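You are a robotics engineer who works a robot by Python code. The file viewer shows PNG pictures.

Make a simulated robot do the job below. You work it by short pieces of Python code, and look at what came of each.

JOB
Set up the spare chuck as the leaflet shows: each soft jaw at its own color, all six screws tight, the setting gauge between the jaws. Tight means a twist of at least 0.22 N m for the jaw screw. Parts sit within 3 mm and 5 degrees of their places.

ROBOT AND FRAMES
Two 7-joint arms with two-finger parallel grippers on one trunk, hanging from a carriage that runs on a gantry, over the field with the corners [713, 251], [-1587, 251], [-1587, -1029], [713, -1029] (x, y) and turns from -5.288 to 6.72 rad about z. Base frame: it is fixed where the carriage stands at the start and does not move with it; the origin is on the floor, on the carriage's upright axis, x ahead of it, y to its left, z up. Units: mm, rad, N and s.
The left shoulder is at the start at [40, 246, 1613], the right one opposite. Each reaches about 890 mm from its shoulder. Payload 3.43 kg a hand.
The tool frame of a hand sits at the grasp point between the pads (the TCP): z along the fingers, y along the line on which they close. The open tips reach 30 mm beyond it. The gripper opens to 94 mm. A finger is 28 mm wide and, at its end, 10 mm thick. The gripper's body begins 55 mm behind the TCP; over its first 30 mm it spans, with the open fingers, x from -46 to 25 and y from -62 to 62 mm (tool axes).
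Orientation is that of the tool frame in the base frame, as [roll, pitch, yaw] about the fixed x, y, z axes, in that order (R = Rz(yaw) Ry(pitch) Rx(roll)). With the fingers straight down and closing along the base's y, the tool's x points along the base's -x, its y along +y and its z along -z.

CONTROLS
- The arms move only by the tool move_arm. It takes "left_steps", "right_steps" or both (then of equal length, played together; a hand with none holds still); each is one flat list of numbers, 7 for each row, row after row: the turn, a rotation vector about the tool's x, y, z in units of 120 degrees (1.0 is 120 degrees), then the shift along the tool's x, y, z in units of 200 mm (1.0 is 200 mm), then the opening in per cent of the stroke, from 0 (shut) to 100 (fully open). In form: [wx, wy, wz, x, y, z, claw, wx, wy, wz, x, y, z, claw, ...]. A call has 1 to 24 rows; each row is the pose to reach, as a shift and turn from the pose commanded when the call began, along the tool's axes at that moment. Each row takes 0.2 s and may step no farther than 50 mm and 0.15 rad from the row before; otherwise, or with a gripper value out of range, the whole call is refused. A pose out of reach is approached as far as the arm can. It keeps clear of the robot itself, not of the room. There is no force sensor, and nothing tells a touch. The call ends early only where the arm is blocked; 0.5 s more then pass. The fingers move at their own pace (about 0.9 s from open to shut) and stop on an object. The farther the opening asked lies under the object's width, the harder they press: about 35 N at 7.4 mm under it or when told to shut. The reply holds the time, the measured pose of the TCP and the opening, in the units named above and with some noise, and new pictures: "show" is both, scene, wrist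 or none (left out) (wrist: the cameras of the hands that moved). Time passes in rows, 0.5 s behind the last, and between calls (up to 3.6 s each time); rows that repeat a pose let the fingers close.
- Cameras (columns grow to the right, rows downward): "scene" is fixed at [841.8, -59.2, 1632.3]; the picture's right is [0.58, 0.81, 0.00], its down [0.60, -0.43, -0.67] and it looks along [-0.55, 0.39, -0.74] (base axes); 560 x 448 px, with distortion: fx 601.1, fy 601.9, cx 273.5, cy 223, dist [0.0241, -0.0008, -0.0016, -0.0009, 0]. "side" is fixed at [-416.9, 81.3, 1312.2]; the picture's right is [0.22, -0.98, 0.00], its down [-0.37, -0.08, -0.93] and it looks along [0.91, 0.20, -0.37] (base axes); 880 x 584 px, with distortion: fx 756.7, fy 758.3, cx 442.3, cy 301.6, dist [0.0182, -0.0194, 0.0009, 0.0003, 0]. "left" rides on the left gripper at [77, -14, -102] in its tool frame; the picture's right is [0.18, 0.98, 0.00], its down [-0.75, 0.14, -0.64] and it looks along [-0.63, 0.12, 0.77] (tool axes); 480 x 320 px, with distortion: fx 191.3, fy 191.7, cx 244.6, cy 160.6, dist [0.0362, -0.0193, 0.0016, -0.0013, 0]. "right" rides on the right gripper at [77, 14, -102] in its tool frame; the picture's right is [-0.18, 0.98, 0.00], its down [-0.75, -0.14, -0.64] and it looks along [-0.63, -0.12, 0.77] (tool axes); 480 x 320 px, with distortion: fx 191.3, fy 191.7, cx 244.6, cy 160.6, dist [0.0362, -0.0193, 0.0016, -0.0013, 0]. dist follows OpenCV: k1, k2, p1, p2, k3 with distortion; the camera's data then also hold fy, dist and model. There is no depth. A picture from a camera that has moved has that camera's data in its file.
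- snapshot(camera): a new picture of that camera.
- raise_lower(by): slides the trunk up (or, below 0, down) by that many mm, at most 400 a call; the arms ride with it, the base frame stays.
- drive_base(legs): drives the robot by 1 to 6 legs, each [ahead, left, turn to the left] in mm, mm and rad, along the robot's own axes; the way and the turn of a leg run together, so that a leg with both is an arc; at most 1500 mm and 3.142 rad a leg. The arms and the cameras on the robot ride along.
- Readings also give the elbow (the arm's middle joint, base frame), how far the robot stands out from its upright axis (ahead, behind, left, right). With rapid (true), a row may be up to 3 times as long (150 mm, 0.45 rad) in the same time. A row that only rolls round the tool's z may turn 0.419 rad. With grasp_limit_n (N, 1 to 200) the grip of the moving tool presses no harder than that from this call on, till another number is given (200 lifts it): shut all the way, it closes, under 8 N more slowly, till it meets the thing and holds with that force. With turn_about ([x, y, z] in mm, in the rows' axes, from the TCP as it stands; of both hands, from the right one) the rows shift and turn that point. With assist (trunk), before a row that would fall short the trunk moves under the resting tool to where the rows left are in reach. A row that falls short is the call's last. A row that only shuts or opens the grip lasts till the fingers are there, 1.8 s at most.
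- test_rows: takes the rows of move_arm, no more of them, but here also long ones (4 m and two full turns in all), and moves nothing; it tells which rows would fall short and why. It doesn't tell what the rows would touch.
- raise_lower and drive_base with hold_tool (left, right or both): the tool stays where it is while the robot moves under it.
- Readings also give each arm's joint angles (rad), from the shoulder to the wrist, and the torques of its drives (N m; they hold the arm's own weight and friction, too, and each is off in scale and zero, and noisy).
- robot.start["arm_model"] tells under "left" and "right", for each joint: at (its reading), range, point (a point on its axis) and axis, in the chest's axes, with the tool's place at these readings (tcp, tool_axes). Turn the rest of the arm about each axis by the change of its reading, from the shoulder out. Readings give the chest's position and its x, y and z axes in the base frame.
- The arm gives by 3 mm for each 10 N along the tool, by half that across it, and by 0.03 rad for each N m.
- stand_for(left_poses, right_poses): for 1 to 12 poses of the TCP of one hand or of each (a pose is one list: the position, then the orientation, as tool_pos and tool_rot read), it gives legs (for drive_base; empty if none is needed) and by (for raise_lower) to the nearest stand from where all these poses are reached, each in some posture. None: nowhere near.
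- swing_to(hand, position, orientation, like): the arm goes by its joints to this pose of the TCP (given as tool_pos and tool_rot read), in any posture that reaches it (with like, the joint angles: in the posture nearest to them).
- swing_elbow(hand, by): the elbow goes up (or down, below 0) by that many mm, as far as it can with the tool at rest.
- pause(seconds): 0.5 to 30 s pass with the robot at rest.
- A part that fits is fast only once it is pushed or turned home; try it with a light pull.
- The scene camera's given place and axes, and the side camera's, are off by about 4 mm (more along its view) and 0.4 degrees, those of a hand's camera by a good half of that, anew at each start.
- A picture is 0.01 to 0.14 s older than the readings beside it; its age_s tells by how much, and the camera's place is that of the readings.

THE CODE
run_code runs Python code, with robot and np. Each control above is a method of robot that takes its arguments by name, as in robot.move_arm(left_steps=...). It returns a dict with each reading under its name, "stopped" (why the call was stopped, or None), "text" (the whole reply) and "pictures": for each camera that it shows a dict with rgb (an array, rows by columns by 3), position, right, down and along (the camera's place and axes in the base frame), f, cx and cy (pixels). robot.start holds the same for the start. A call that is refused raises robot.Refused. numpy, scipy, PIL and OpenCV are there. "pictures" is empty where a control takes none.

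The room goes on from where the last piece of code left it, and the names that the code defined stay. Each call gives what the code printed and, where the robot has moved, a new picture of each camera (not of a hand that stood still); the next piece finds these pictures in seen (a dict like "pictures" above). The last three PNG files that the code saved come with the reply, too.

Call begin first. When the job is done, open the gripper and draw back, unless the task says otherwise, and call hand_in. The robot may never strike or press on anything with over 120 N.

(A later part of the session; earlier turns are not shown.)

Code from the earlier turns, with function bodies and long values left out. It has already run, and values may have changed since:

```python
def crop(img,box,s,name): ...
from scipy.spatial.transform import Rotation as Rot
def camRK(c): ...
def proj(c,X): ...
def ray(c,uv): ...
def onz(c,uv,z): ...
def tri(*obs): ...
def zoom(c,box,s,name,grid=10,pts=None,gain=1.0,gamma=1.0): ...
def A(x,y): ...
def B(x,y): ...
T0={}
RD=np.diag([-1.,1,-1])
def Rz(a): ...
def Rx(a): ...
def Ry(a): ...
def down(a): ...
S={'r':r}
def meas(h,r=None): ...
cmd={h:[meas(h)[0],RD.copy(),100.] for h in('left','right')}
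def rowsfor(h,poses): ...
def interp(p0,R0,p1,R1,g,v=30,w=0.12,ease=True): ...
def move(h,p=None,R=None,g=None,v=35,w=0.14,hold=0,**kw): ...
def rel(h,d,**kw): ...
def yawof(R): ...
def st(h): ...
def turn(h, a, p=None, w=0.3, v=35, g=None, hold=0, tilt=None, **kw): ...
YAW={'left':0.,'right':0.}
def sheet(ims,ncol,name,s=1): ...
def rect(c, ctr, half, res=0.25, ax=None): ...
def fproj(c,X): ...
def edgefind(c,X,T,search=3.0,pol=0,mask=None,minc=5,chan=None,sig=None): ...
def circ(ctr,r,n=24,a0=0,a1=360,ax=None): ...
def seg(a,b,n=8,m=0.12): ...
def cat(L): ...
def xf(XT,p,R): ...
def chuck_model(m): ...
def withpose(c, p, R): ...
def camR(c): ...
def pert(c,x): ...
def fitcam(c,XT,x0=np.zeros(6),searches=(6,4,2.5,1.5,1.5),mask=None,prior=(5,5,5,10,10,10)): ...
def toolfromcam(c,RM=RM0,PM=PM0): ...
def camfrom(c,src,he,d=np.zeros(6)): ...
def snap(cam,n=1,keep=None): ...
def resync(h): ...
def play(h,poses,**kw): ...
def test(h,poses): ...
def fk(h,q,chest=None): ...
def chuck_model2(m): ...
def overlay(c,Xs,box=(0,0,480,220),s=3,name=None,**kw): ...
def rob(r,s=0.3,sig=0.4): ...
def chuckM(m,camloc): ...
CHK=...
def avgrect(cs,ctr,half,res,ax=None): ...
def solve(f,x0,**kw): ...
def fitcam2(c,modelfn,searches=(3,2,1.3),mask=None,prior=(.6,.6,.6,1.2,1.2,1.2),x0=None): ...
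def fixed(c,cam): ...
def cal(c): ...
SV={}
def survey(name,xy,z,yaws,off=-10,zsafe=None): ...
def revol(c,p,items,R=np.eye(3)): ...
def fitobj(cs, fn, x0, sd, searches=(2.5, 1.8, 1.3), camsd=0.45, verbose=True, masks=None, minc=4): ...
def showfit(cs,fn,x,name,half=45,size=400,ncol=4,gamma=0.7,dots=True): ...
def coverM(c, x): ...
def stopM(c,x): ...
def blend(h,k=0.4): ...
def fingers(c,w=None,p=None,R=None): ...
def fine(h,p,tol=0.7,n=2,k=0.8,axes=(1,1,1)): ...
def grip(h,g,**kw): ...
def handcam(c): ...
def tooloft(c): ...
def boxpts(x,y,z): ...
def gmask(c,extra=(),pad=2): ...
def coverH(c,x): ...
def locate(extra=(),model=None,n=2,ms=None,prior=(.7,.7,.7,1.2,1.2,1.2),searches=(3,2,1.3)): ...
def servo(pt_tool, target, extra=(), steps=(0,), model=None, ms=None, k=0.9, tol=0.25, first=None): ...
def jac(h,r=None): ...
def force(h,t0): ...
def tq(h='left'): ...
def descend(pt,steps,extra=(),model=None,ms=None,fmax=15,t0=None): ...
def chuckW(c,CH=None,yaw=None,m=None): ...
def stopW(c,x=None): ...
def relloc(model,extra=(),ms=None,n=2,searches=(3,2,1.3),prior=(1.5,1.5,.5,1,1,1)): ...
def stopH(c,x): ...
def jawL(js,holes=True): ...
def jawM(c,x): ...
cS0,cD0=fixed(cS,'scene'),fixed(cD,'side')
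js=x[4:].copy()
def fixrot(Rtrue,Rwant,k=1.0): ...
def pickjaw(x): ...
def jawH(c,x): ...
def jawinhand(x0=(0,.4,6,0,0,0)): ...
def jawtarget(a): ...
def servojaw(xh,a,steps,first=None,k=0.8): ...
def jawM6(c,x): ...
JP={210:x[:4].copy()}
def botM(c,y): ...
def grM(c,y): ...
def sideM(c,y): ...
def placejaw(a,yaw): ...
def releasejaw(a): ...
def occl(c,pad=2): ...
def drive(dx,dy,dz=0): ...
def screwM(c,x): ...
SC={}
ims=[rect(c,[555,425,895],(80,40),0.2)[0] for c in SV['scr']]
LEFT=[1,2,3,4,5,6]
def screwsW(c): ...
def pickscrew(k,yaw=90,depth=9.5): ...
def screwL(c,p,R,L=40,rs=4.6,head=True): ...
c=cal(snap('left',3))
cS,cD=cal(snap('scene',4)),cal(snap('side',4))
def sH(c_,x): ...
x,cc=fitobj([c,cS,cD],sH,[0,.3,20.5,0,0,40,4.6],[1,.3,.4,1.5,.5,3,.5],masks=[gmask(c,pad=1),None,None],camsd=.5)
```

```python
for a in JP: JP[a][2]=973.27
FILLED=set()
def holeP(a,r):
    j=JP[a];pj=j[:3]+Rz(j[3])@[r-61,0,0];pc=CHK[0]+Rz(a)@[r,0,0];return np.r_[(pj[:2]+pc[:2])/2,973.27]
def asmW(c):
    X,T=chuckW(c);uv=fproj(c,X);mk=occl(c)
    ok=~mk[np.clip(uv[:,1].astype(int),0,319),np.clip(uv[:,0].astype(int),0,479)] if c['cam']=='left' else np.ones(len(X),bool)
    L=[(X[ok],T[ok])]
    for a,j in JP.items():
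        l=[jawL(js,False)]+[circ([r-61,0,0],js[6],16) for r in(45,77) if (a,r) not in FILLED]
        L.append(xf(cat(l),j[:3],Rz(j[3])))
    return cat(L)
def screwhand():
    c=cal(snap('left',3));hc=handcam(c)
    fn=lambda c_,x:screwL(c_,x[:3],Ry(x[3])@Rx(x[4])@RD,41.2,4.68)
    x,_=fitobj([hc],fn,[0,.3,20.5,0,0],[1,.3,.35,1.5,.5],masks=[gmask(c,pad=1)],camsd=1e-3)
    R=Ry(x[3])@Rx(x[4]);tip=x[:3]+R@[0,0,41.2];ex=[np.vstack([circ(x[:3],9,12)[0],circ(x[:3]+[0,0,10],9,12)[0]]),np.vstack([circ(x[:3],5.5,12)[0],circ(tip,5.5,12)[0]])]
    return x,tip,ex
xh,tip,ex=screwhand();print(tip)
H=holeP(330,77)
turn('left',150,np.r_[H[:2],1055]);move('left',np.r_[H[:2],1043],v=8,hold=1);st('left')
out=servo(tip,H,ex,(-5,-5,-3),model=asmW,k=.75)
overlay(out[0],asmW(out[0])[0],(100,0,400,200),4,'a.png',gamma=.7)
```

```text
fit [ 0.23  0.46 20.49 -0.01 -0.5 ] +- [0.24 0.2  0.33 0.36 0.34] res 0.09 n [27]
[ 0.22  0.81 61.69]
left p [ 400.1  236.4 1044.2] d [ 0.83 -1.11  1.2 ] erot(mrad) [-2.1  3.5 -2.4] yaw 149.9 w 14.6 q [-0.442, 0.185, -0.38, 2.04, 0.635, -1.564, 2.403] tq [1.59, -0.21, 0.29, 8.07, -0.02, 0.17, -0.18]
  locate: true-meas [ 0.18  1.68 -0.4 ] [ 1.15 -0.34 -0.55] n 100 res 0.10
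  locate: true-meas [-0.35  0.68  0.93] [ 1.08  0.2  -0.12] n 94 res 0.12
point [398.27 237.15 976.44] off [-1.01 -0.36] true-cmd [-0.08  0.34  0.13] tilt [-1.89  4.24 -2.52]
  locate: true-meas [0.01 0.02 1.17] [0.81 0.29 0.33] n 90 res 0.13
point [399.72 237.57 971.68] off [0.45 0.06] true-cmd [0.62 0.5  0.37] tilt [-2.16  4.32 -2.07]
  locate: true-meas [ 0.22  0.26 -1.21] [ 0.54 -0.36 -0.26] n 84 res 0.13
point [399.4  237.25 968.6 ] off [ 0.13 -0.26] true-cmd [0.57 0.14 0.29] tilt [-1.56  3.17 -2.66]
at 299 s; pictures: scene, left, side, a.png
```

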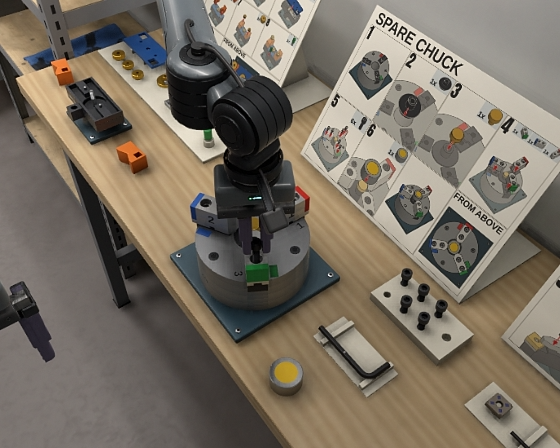

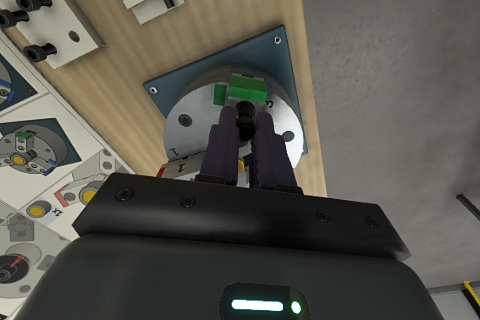

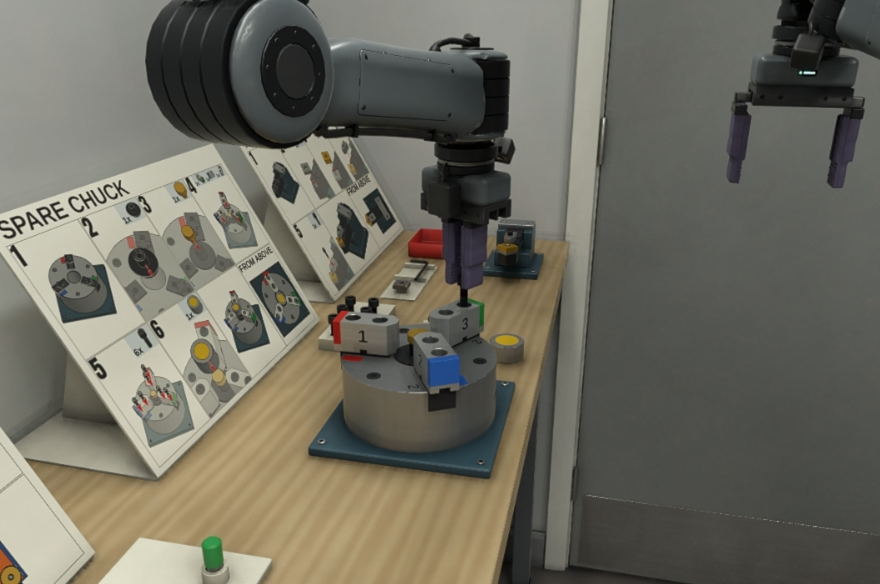

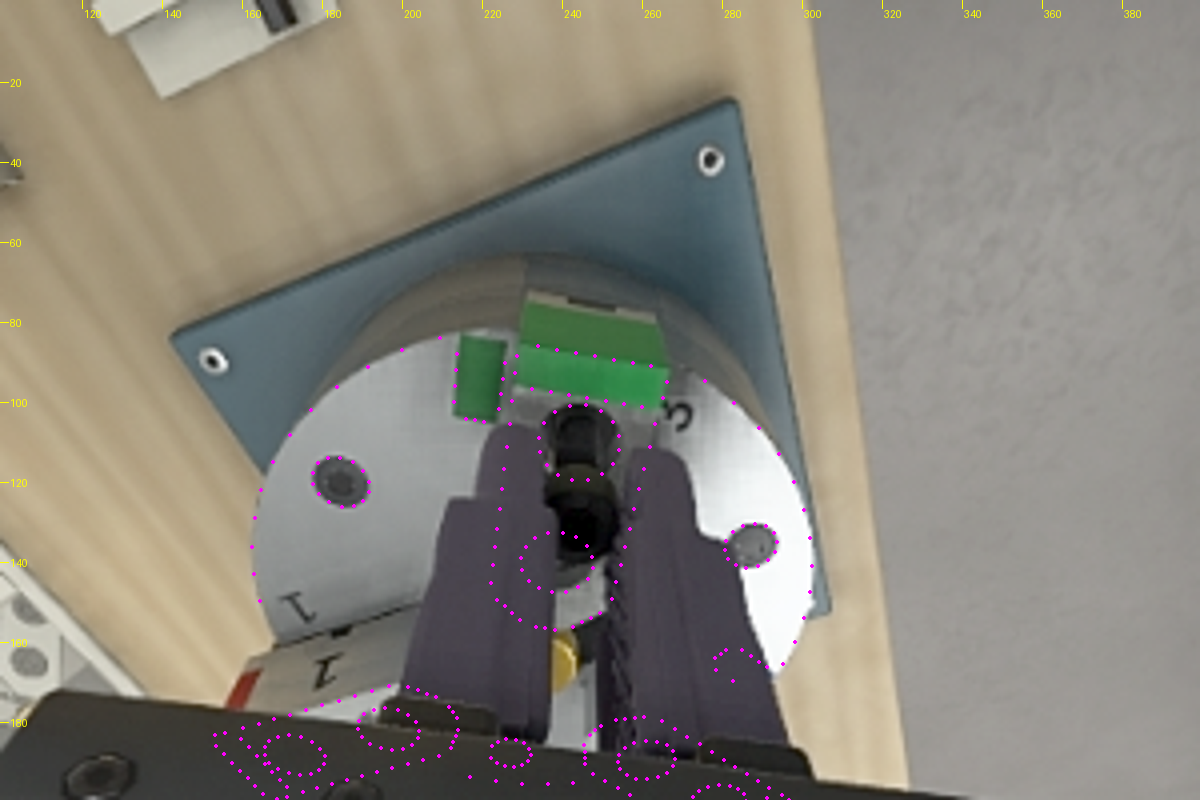

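```python
def feed(pt,H,ex,steps,out,model=None,fmax=6,k=0.6,t0=None):
    t0=tq() if t0 is None else t0
    for dz in steps:
        q=out[1]+out[2]@pt;e=H[:2]-q[:2]
        rel('left',np.r_[np.clip(k*e,-.6,.6),dz],v=4,hold=1)
        out=locate(ex,model or asmW);c2,p,R=out;F=force('left',t0);q=p+R@pt
        print('pt z %.2f off'%q[2],q[:2]-H[:2],'tcp z %.2f'%p[2],'true-cmd',p-cmd['left'][0],'F',F,'t7',tq()[6])
        if F[2]>fmax: break
    return out
def locate(extra=(),model=None,n=2,ms=None,prior=(.7,.7,.7,1.2,1.2,1.2),searches=(3,2,1.3),verbose=False):
    c=cal(snap('left',n));mk=gmask(c,extra)
    if ms is not None: mk=mk|ms(c)
    c2,x,nn,e=fitcam2(c,model or chuckW,searches,mask=mk,prior=prior)
    p,R=tooloft(c2)
    if verbose or e>0.2 or nn<35 or np.abs(p-c['tp']).max()>2.3: print('  locate: true-meas',p-c['tp'],x[3:],'n',nn,'res %.2f'%e)
    return c2,p,R
out=feed(tip,H,ex,[-3,-3,-3,-3,-4,-4,-3],out)
```

```text
pt z 965.28 off [-0.09  0.  ] tcp z 1026.97 true-cmd [ 0.47  0.3  -0.03] F [ 1.   -0.14 -0.16] t7 -0.18
pt z 962.00 off [-0.21 -0.35] tcp z 1023.68 true-cmd [ 0.26 -0.02 -0.32] F [ 1.5  -0.82 -1.59] t7 -0.09
pt z 959.02 off [-0.21  1.16] tcp z 1020.71 true-cmd [ 0.12  1.28 -0.29] F [ 1.42 -0.06 -1.23] t7 -0.14
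pt z 955.99 off [-0.27 -0.28] tcp z 1017.68 true-cmd [ 0.    0.41 -0.32] F [ 0.66  0.51 -1.31] t7 -0.15
pt z 952.04 off [-0.15 -0.17] tcp z 1013.73 true-cmd [-0.08  0.36 -0.27] F [ 1.57  0.19 -1.37] t7 -0.11
pt z 948.04 off [-0.05 -0.04] tcp z 1009.72 true-cmd [-0.06  0.39 -0.28] F [ 1.16  0.58 -1.11] t7 -0.14
pt z 944.90 off [-0.18  0.15] tcp z 1006.58 true-cmd [-0.24  0.57 -0.42] F [ 1.46  0.64 -1.14] t7 -0.13
at 304 s; pictures: scene, left, side
```

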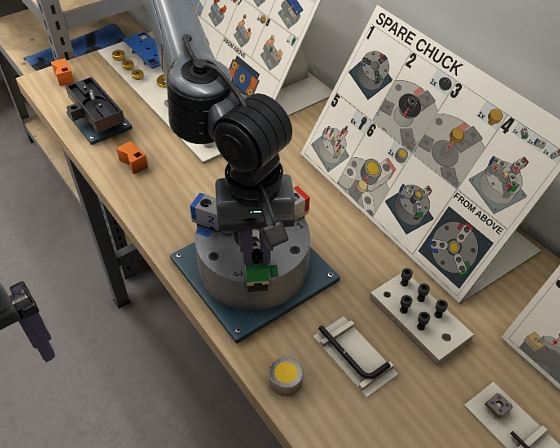

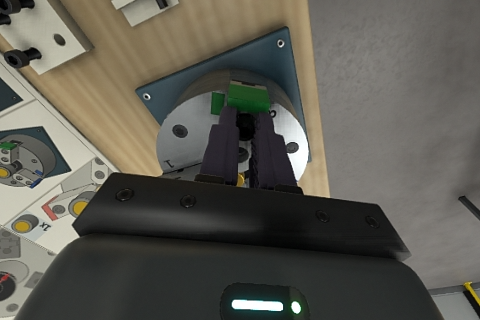

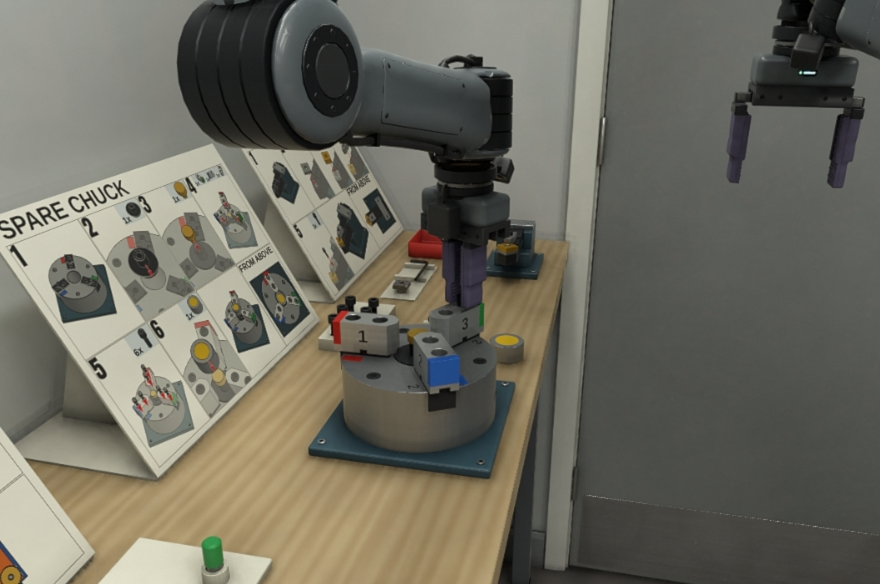

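```python
out=feed(tip,H,ex,[-1.2,-1.0],out)
p,R,_=cmd['left'];play('left',[(p,R,g) for g in(12,16,20,26,35,40,40)])
rel('left',[0,0,25],v=10,hold=1);grip('left',70)
FILLED.add((330,77))
out=locate((),asmW,n=4);cS,cD=cal(snap('scene',4)),cal(snap('side',4))
def headM(c,x): return revol(c,np.r_[x[:2],0],[('far',8,x[2]-.5,70),('near',7.5,x[2],60)] )
def headM2(c,x): return revol(c,np.r_[x[:2],0],[('far',8,x[2]-.5,70)] )
showfit([out[0],cS,cD],headM,np.r_[H[:2],978.4],'a.png',25,560,3,gamma=.55)
```

```text
pt z 943.74 off [-0.28  0.17] tcp z 1005.42 true-cmd [-0.45  0.65 -0.38] F [-0.16  0.13  0.29] t7 -0.14
pt z 943.84 off [-0.26 -0.  ] tcp z 1005.53 true-cmd [-0.6   0.58  0.73] F [-0.48 -0.46  0.14] t7 -0.14
at 310 s; pictures: scene, left, side, a.png
```

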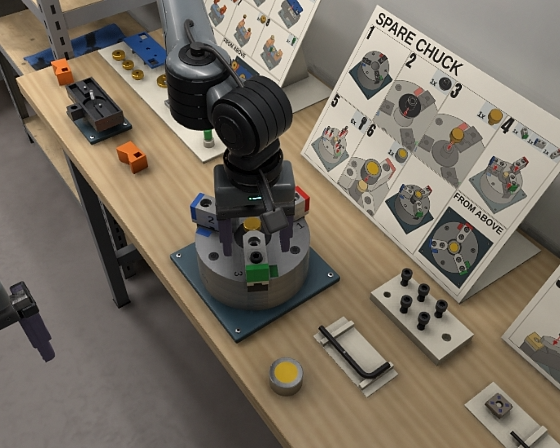

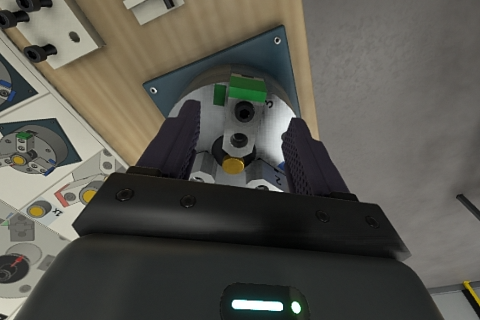

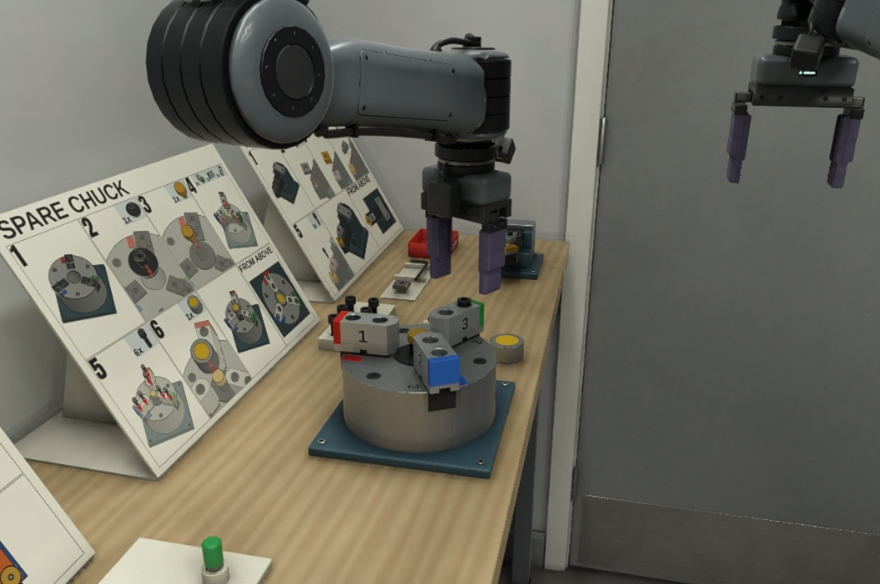

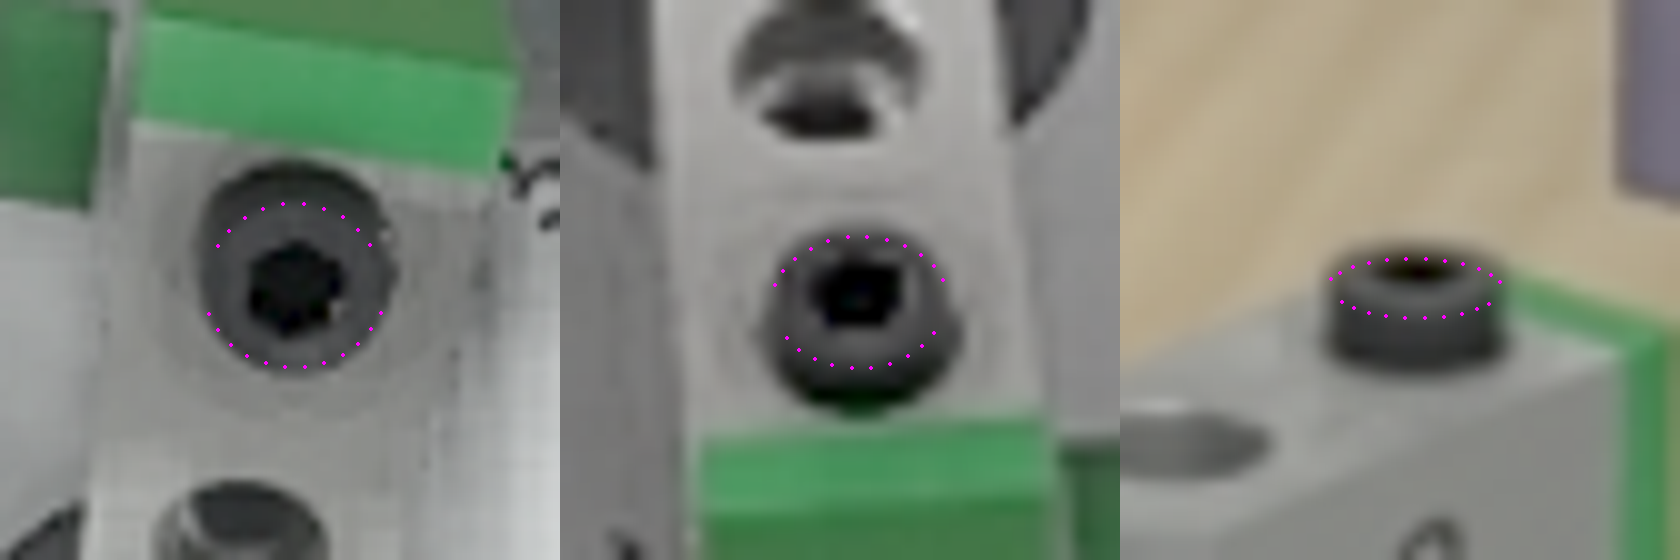

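```python
def headfit(H,cs,z0=979,show=None):
    fn=lambda c,x:headM2(c,x)
    x,cc=fitobj(cs,fn,np.r_[H[:2],z0],[.35,.35,3],camsd=.12,searches=(2.5,1.5),masks=[gmask(c) if c['cam']=='left' else None for c in cs])
    if show: showfit(cc,headM,x,show,22,500,3,gamma=.55)
    return x
hx=headfit(H,[out[0],cS,cD],979.5)
pt=np.array([0,.3,30])
grip('left',28)
out=servo(pt,H,(),(-12,-8,-4),model=asmW,k=.75)
dz=1004.6-out[1][2];out=servo(pt,H,(),(dz,),model=asmW,k=.6,first=out)
```

```text
fit [399.21 237.45 979.89] +- [0.16 0.15 0.18] res 0.06 n [12, 12, 12]
point [399.25 237.58 988.35] off [-0.03  0.07] true-cmd [-0.13  0.03  0.55] tilt [-2.32  4.03 -2.8 ]
point [399.55 237.88 980.27] off [0.28 0.37] true-cmd [0.16 0.29 0.47] tilt [-1.24  3.67 -2.6 ]
point [398.89 236.94 976.37] off [-0.39 -0.57] true-cmd [-0.29 -0.33  0.57] tilt [-2.57  3.97 -2.64]
point [399.53 237.87 974.27] off [0.26 0.36] true-cmd [0.12 0.26 0.24] tilt [-2.58  3.75 -2.55]
at 314 s; pictures: scene, left, side
```

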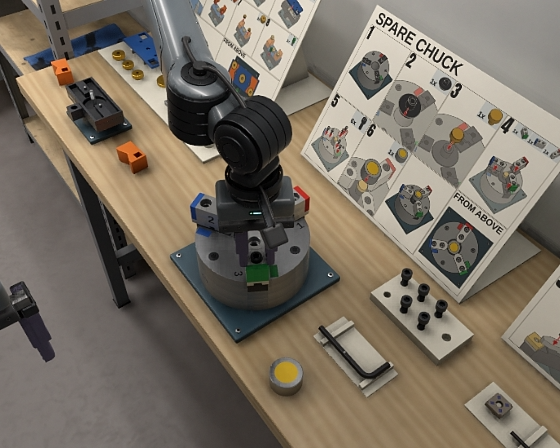

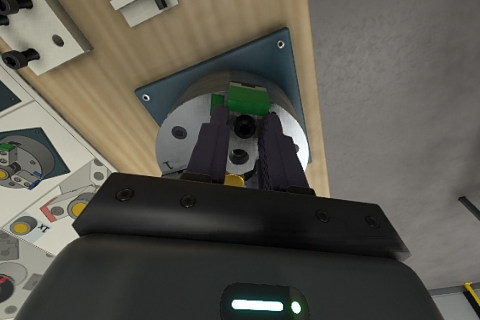

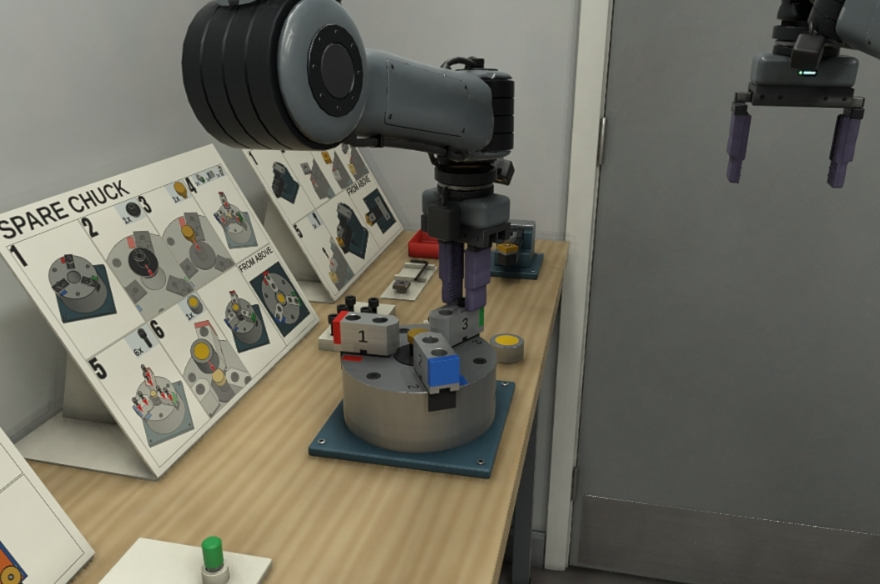

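```python
rel('left',[0,0,1.0],hold=1)
p,R,_=cmd['left'];play('left',[(p,R,g) for g in(24,21,19,17,15,12,6,0,0,0)]);st('left')
def rep(pt,H,ex=(),t0=None):
    out=locate(ex,asmW);c2,p,R=out;q=p+R@pt
    lag=np.degrees(Rot.from_matrix(R@cmd['left'][1].T).as_rotvec()[2])
    print('yaw %.0f lag %.2f z %.2f off'%(YAW['left'],lag,q[2]),q[:2]-H[:2],'true-cmd',p-cmd['left'][0],'t7',tq()[6],'w',S['r']['left_gripper_width'],'q5,7',S['r']['left_joint angles'][4],S['r']['left_joint angles'][6])
    return out
rep(pt,H)
rel('left',[0,0,-1.5],hold=1);rep(pt,H)
for i in range(6):
    turn('left',YAW['left']-30,w=.2);rep(pt,H)
    if abs(tq()[6]+0.14)>0.2: break
```

```text
left p [ 398.5  237.3 1006.3] d [-1.17 -0.65  1.27] erot(mrad) [-2.1  3.5 -2.4] yaw 149.9 w 13.4 q [-0.454, 0.066, -0.298, 1.92, 0.614, -1.445, 2.304] tq [2.44, 0.37, 0.34, 8.26, 0.13, 0.51, -0.13]
yaw 150 lag -0.16 z 975.24 off [-0.04  0.13] true-cmd [-0.22  0.01  0.21] t7 -0.13 w 13.4 q5,7 0.614 2.304
yaw 150 lag -0.15 z 975.23 off [-0.04  0.07] true-cmd [-0.22 -0.06  1.7 ] t7 -0.16 w 13.4 q5,7 0.614 2.304
yaw 120 lag 0.39 z 975.11 off [0.02 0.23] true-cmd [-0.06  0.02  1.58] t7 -0.18 w 13.4 q5,7 0.379 1.993
yaw 90 lag 0.09 z 974.71 off [0.1  0.06] true-cmd [ 0.15 -0.31  1.18] t7 -0.18 w 13.4 q5,7 0.14 1.669
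yaw 60 lag -0.02 z 974.74 off [0.27 0.06] true-cmd [ 0.17 -0.48  1.21] t7 -0.18 w 13.4 q5,7 -0.098 1.349
yaw 30 lag 0.20 z 974.59 off [ 0.21 -0.09] true-cmd [-0.12 -0.74  1.06] t7 -0.14 w 13.4 q5,7 -0.463 1.147
yaw 0 lag 0.06 z 974.46 off [ 0.39 -0.11] true-cmd [-0.12 -0.82  0.93] t7 -0.13 w 13.4 q5,7 -0.702 0.845
yaw -30 lag -0.16 z 974.48 off [ 0.38 -0.09] true-cmd [-0.19 -0.62  0.95] t7 -0.19 w 13.4 q5,7 -0.951 0.559
at 325 s; pictures: scene, left, side
```

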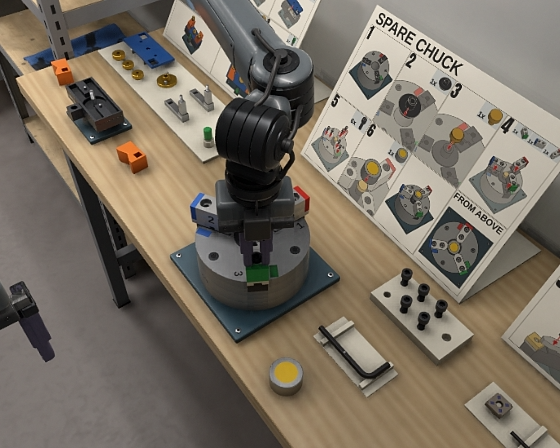

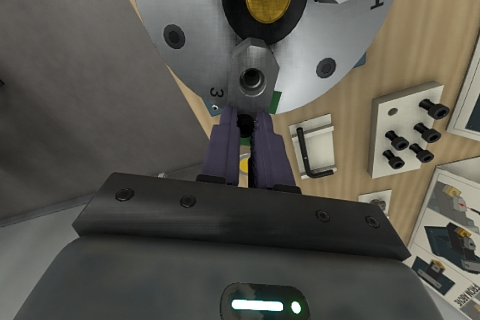

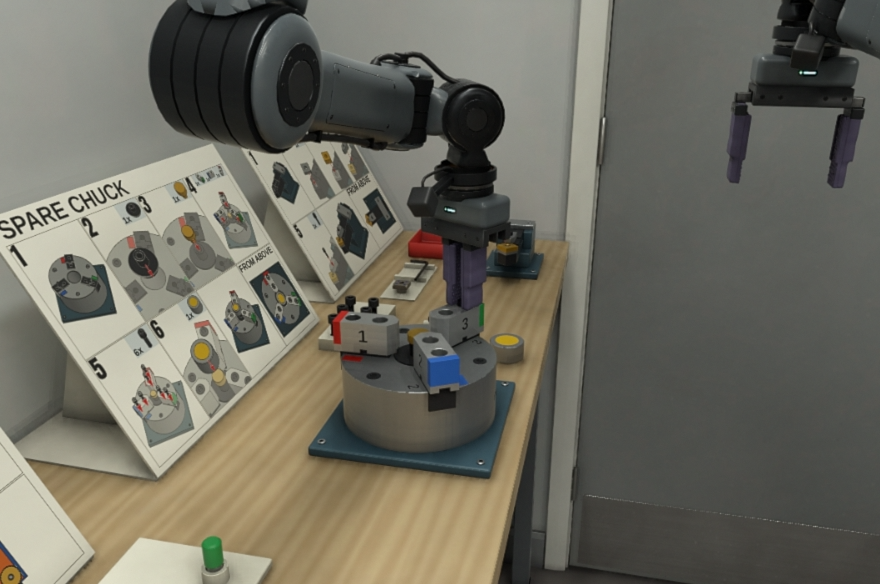

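```python
for i in range(4):
    turn('left',YAW['left']-30,w=.2);rep(pt,H)
    if abs(tq()[6]+0.14)>0.2: break
t0=tq()
for i in range(2):
    rel('left',[0,0,1.8],hold=1);rep(pt,H);print(force('left',t0))
rel('left',[0,0,-2.6],hold=1)
p,R,_=cmd['left'];play('left',[(p,R,g) for g in(12,16,20,26,35,40,40)])
rel('left',[0,0,25],v=10,hold=1);grip('left',70)
out=locate((),asmW,n=4);cS,cD=cal(snap('scene',4)),cal(snap('side',4))
hx=headfit(H,[out[0],cS,cD],978.7,'a.png')
```

```text
yaw -60 lag -0.03 z 974.49 off [ 0.22 -0.18] true-cmd [-0.56 -0.69  0.96] t7 -0.2 w 13.4 q5,7 -1.19 0.361
yaw -90 lag 0.03 z 974.20 off [ 0.23 -0.27] true-cmd [-0.45 -0.62  0.67] t7 -0.15 w 13.4 q5,7 -1.264 -0.077
yaw -120 lag -0.11 z 974.18 off [ 0.18 -0.28] true-cmd [-0.47 -0.47  0.65] t7 -0.18 w 13.4 q5,7 -1.236 -0.653
yaw -150 lag -0.21 z 974.24 off [-0.02 -0.3 ] true-cmd [-0.56 -0.44  0.71] t7 -0.18 w 13.4 q5,7 -1.312 -1.026
yaw -150 lag -0.18 z 974.21 off [ 0.01 -0.32] true-cmd [-0.5  -0.43 -1.12] t7 -0.1 w 13.4 q5,7 -1.295 -1.059
[ 0.03  0.22 -2.72]
yaw -150 lag -0.19 z 974.29 off [-0.02 -0.34] true-cmd [-0.57 -0.48 -2.84] t7 -0.12 w 13.4 q5,7 -1.279 -1.105
[  2.56   0.25 -13.41]
fit [399.2  237.34 978.85] +- [0.16 0.15 0.18] res 0.05 n [12, 9, 12]
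at 337 s; pictures: scene, left, side, a.png
```

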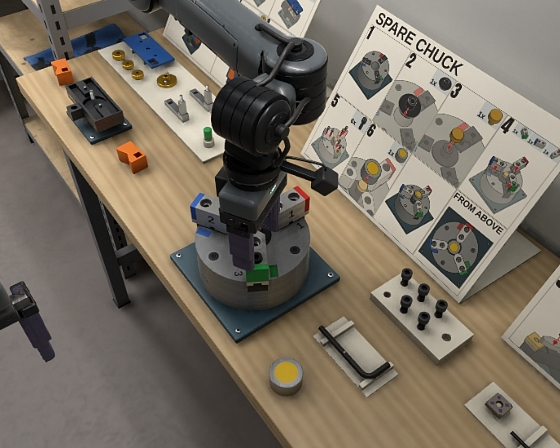

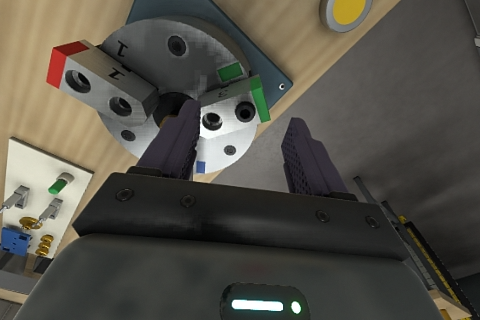

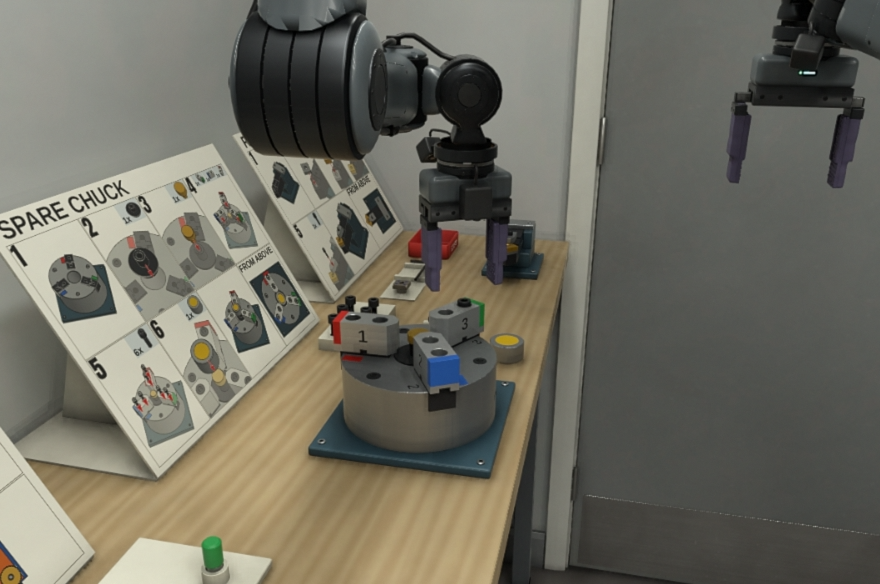

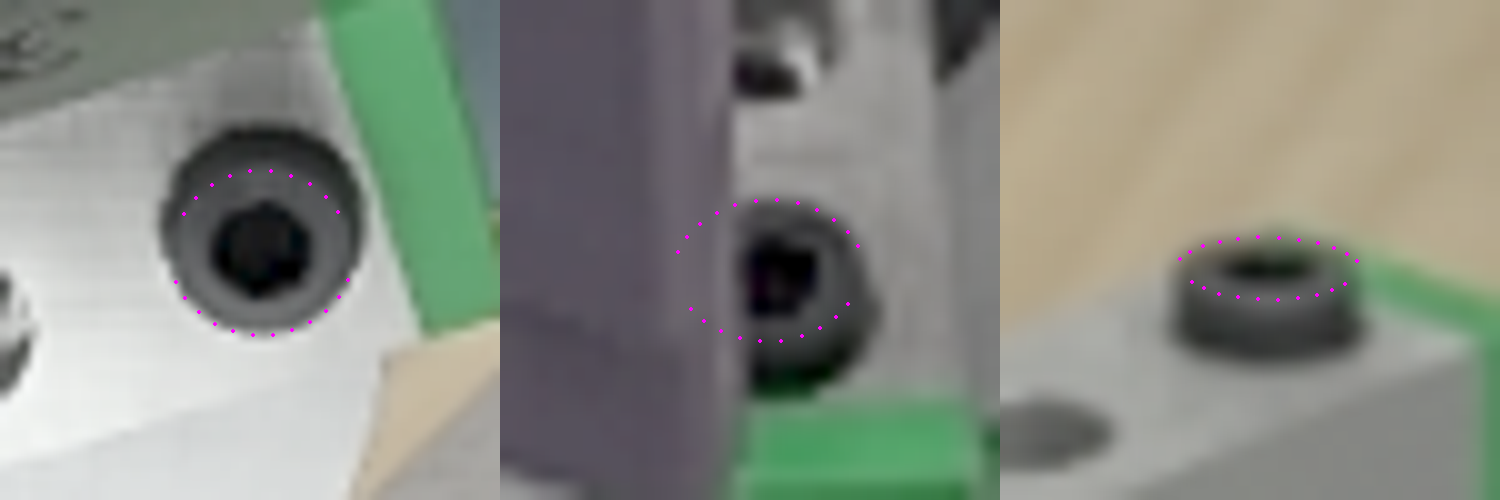

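```python
HZ={(330,77):hx[2]}
def neutral():
    q=S['r']['left_joint angles'];print('q before',q)
turn('left',90,w=.3,p=cmd['left'][0]+[0,0,15]);st('left')
move('left',[480,380,1030]);move('left',[503,420,980]);st('left')
pickscrew(1)
def insertscrew(a,r,yaw):
    global xh,tip,ex,H
    move('left',[470,350,1055],hold=1)
    xh,tip,ex=screwhand()
    H=holeP(a,r)
    turn('left',yaw,np.r_[H[:2],1058]);move('left',np.r_[H[:2],1043],v=8,hold=1);st('left')
    out=servo(tip,H,ex,(-5,-5,-3),model=asmW,k=.7)
    out=feed(tip,H,ex,[-3,-3,-3,-3,-4,-4],out)
    if out[1][2]>1012: raise RuntimeError('screw did not go in')
    out=feed(tip,H,ex,[1005.2-out[1][2]],out)
    p,R,_=cmd['left'];play('left',[(p,R,g) for g in(12,16,20,24,28,28,28)])
    FILLED.add((a,r));return out
out=insertscrew(330,45,150)
out=locate((),asmW,n=4);cS,cD=cal(snap('scene',4)),cal(snap('side',4))
showfit([out[0],cS,cD],headM,np.r_[H[:2],979.9],'a.png',25,560,3,gamma=.55)
```

```text
left p [ 399.5  237.9 1044.5] d [-0.17 -0.05 -0.03] erot(mrad) [-1.  -1.6  1.8] yaw 90.1 w 65.6 q [-0.438, 0.185, -0.389, 2.04, 0.668, -1.562, 1.335] tq [2.34, 0.83, -0.01, 8.39, 0.03, 0.15, -0.12]
left p [503.6 418.7 979. ] d [ 0.6 -1.3 -1. ] erot(mrad) [-3.  -1.6  1.8] yaw 90.1 w 65.6 q [-0.07, -0.087, 0.365, 1.55, 0.421, -1.443, 0.785] tq [7.43, 3.65, -0.81, 8.38, 0.05, 0.14, -0.1]
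point [503.67 444.7  903.43] off [-0.13  1.22] true-cmd [-0.32  0.61 -0.81] tilt [-3.22 -0.9   1.44]
point [504.88 444.33 896.93] off [1.08 0.84] true-cmd [ 0.77  1.13 -0.68] tilt [-2.93 -2.06  1.32]
point [502.8  443.46 891.84] off [-1.   -0.02] true-cmd [-0.49  0.89 -0.64] tilt [-2.61 -1.62  1.7 ]
w 14.6 F [ 0.53 -0.03 -0.73]
left p [502.9 444.1 966.4] d [-0.65  1.46 -1.08] erot(mrad) [-3.  -1.6  1.8] yaw 90.1 w 14.6 q [-0.026, -0.086, 0.45, 1.477, 0.389, -1.405, 0.735] tq [8.43, 3.9, -0.53, 7.96, -0.13, 0.03, -0.17]
fit [ 0.05 -0.01 20.53  0.21  0.66] +- [0.24 0.17 0.33 0.37 0.32] res 0.08 n [29]
left p [ 369.9  253.1 1044. ] d [-1.6  -0.31  1.  ] erot(mrad) [ 1.6 -4.4 -1.4] yaw 149.9 w 14.6 q [-0.478, 0.199, -0.433, 2.066, 1.054, -1.531, 2.037] tq [1.44, 1.07, 0.38, 8.07, -0.07, 0.02, -0.18]
point [371.87 253.74 976.67] off [0.37 0.33] true-cmd [-0.57  0.55  0.39] tilt [ 1.41 -4.51 -2.02]
point [372.34 253.74 971.39] off [0.84 0.33] true-cmd [0.13 0.78 0.11] tilt [ 1.44 -4.87 -1.72]
point [371.22 253.21 968.43] off [-0.29 -0.2 ] true-cmd [-0.35  0.46  0.15] tilt [ 1.69 -4.03 -2.12]
pt z 965.59 off [0.1  0.48] tcp z 1027.32 true-cmd [-0.17  0.99  0.32] F [ 0.88  0.84 -0.36] t7 -0.14
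pt z 962.23 off [-0.11 -0.24] tcp z 1023.95 true-cmd [-0.29  0.6  -0.05] F [ 0.56  0.54 -0.34] t7 -0.09
pt z 959.19 off [-0.2   0.39] tcp z 1020.92 true-cmd [-0.47  1.08 -0.08] F [ 0.76  1.44 -0.01] t7 -0.13
pt z 956.11 off [-0.37  0.1 ] tcp z 1017.83 true-cmd [-0.74  1.03 -0.17] F [ 0.84  1.17 -0.47] t7 -0.11
pt z 952.46 off [ 0.28 -0.24] tcp z 1014.19 true-cmd [-0.31  0.79  0.19] F [-0.91  1.79  1.73] t7 -0.1
pt z 948.61 off [ 0.31 -1.12] tcp z 1010.34 true-cmd [-0.14 -0.21  0.34] F [ 0.91  1.9  -0.56] t7 -0.09
pt z 943.55 off [-0.4  -0.46] tcp z 1005.28 true-cmd [-0.6  -0.19  0.42] F [ 0.19  0.49 -0.25] t7 -0.15
at 375 s; pictures: scene, left, side, a.png
```

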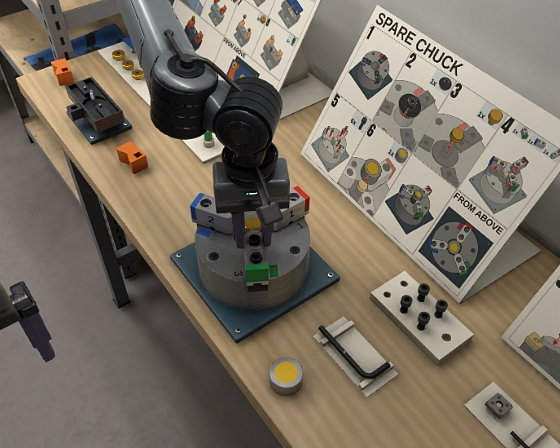

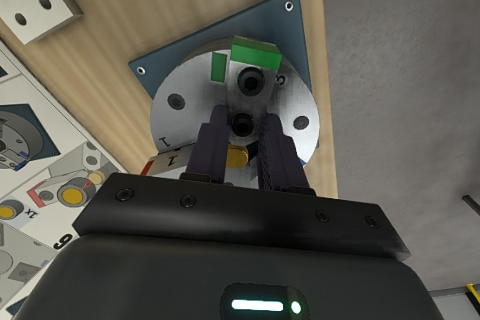

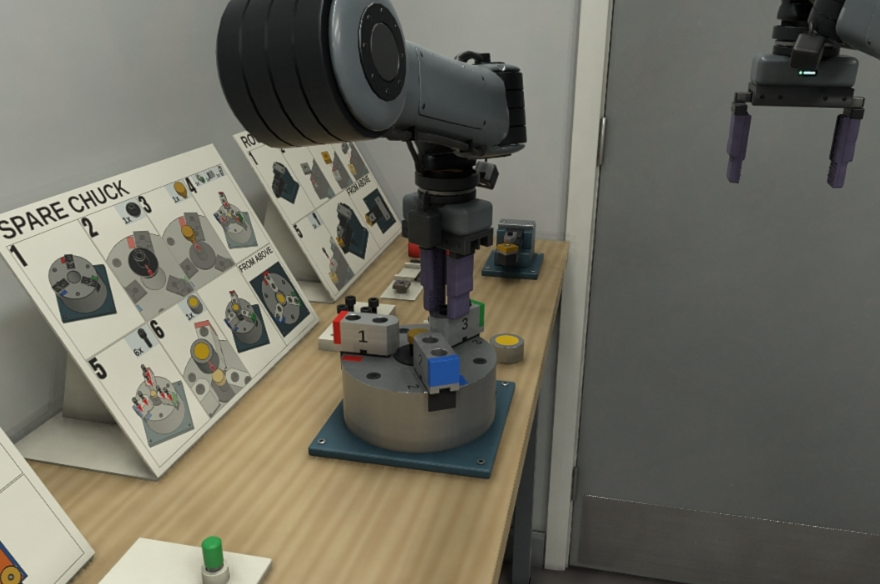

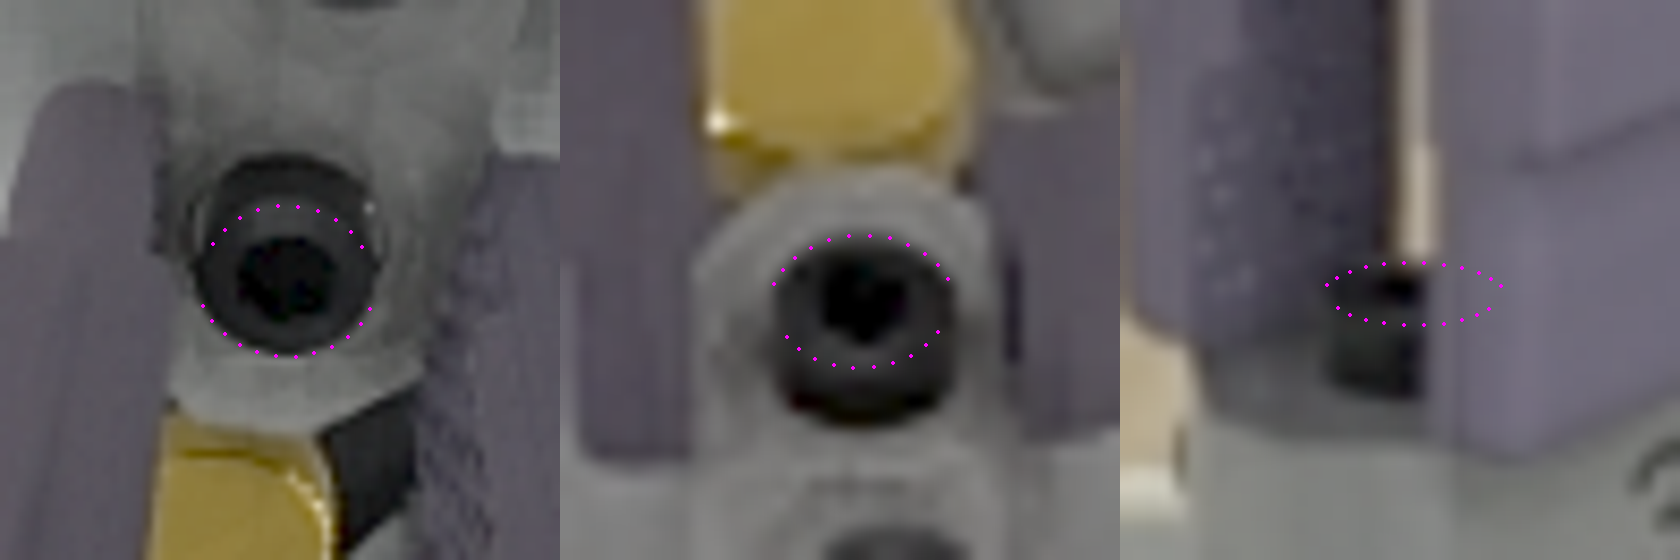

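```python
def startscrew(a,r,out,yend):
    H=holeP(a,r);pt=np.array([0,.3,30])
    for i in range(3):
        q=out[1]+out[2]@pt
        if np.abs(q[:2]-H[:2]).max()<0.45 and abs(q[2]-975.3)<0.5: break
        out=servo(pt,H,(),(975.3-q[2],),model=asmW,k=.6,first=out)
    p,R,_=cmd['left'];play('left',[(p,R,g) for g in(24,21,19,17,15,12,6,0,0,0)])
    rel('left',[0,0,-1.5],hold=1);rep(pt,H)
    while YAW['left']>yend+1:
        turn('left',max(yend,YAW['left']-45),w=.2);out=rep(pt,H)
        if abs(tq()[6]+0.14)>0.16: raise RuntimeError('torque')
    z0=out[1][2];t0=tq();up=out[1][2]-cmd['left'][0][2]+2.8
    rel('left',[0,0,up],v=2,hold=1);out=rep(pt,H);print('pull: rise %.2f'%(out[1][2]-z0),force('left',t0))
    rel('left',[0,0,-2.3],hold=1)
    p,R,_=cmd['left'];play('left',[(p,R,g) for g in(10,14,18,22,22,22)])
    rel('left',[0,0,25],v=8,hold=1);grip('left',70)
    out=locate((),asmW,n=3);cS,cD=cal(snap('scene',3)),cal(snap('side',3))
    hx=headfit(H,[out[0],cS,cD],978.9,'a.png');HZ[(a,r)]=hx[2]
startscrew(330,45,out,-120)
```

```text
point [370.95 253.47 975.14] off [-0.55  0.06] true-cmd [-0.77  0.44  0.14] tilt [ 2.04 -4.49 -1.38]
point [370.72 253.46 976.02] off [-0.78  0.05] true-cmd [-1.32  0.45  0.87] tilt [ 1.58 -3.97 -1.34]
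point [372.43 253.42 975.1 ] off [0.93 0.  ] true-cmd [-0.1   0.42  0.66] tilt [ 1.02 -4.61 -1.14]
yaw 150 lag -0.08 z 974.98 off [-0.31  0.24] true-cmd [-1.29  0.7   2.05] t7 -0.17 w 13.6 q5,7 0.92 1.888
yaw 105 lag 0.29 z 974.80 off [0.15 0.7 ] true-cmd [-0.6   1.03  1.87] t7 -0.16 w 13.6 q5,7 0.562 1.485
yaw 60 lag 0.27 z 974.47 off [0.58 0.65] true-cmd [-0.12  0.6   1.54] t7 -0.16 w 13.6 q5,7 0.202 1.052
yaw 15 lag 0.29 z 974.21 off [0.89 0.21] true-cmd [-0.08  0.06  1.27] t7 -0.13 w 13.6 q5,7 -0.175 0.599
yaw -30 lag 0.22 z 974.08 off [ 0.79 -0.31] true-cmd [-0.43 -0.44  1.14] t7 -0.19 w 13.6 q5,7 -0.614 0.232
yaw -75 lag 0.27 z 974.09 off [ 0.44 -0.56] true-cmd [-0.87 -0.38  1.15] t7 -0.22 w 13.6 q5,7 -0.988 -0.152
yaw -120 lag 0.48 z 973.78 off [-0.02 -0.37] true-cmd [-1.31 -0.03  0.84] t7 -0.21 w 13.6 q5,7 -1.223 -0.489
yaw -120 lag 0.13 z 973.80 off [-0.02 -0.37] true-cmd [-1.28 -0.03 -2.78] t7 -0.19 w 13.6 q5,7 -1.232 -0.489
pull: rise 0.02 [  1.67   0.49 -17.54]
fit [371.55 253.32 978.78] +- [0.17 0.17 0.19] res 0.04 n [12, 0, 12]
at 394 s; pictures: scene, left, side, a.png
```

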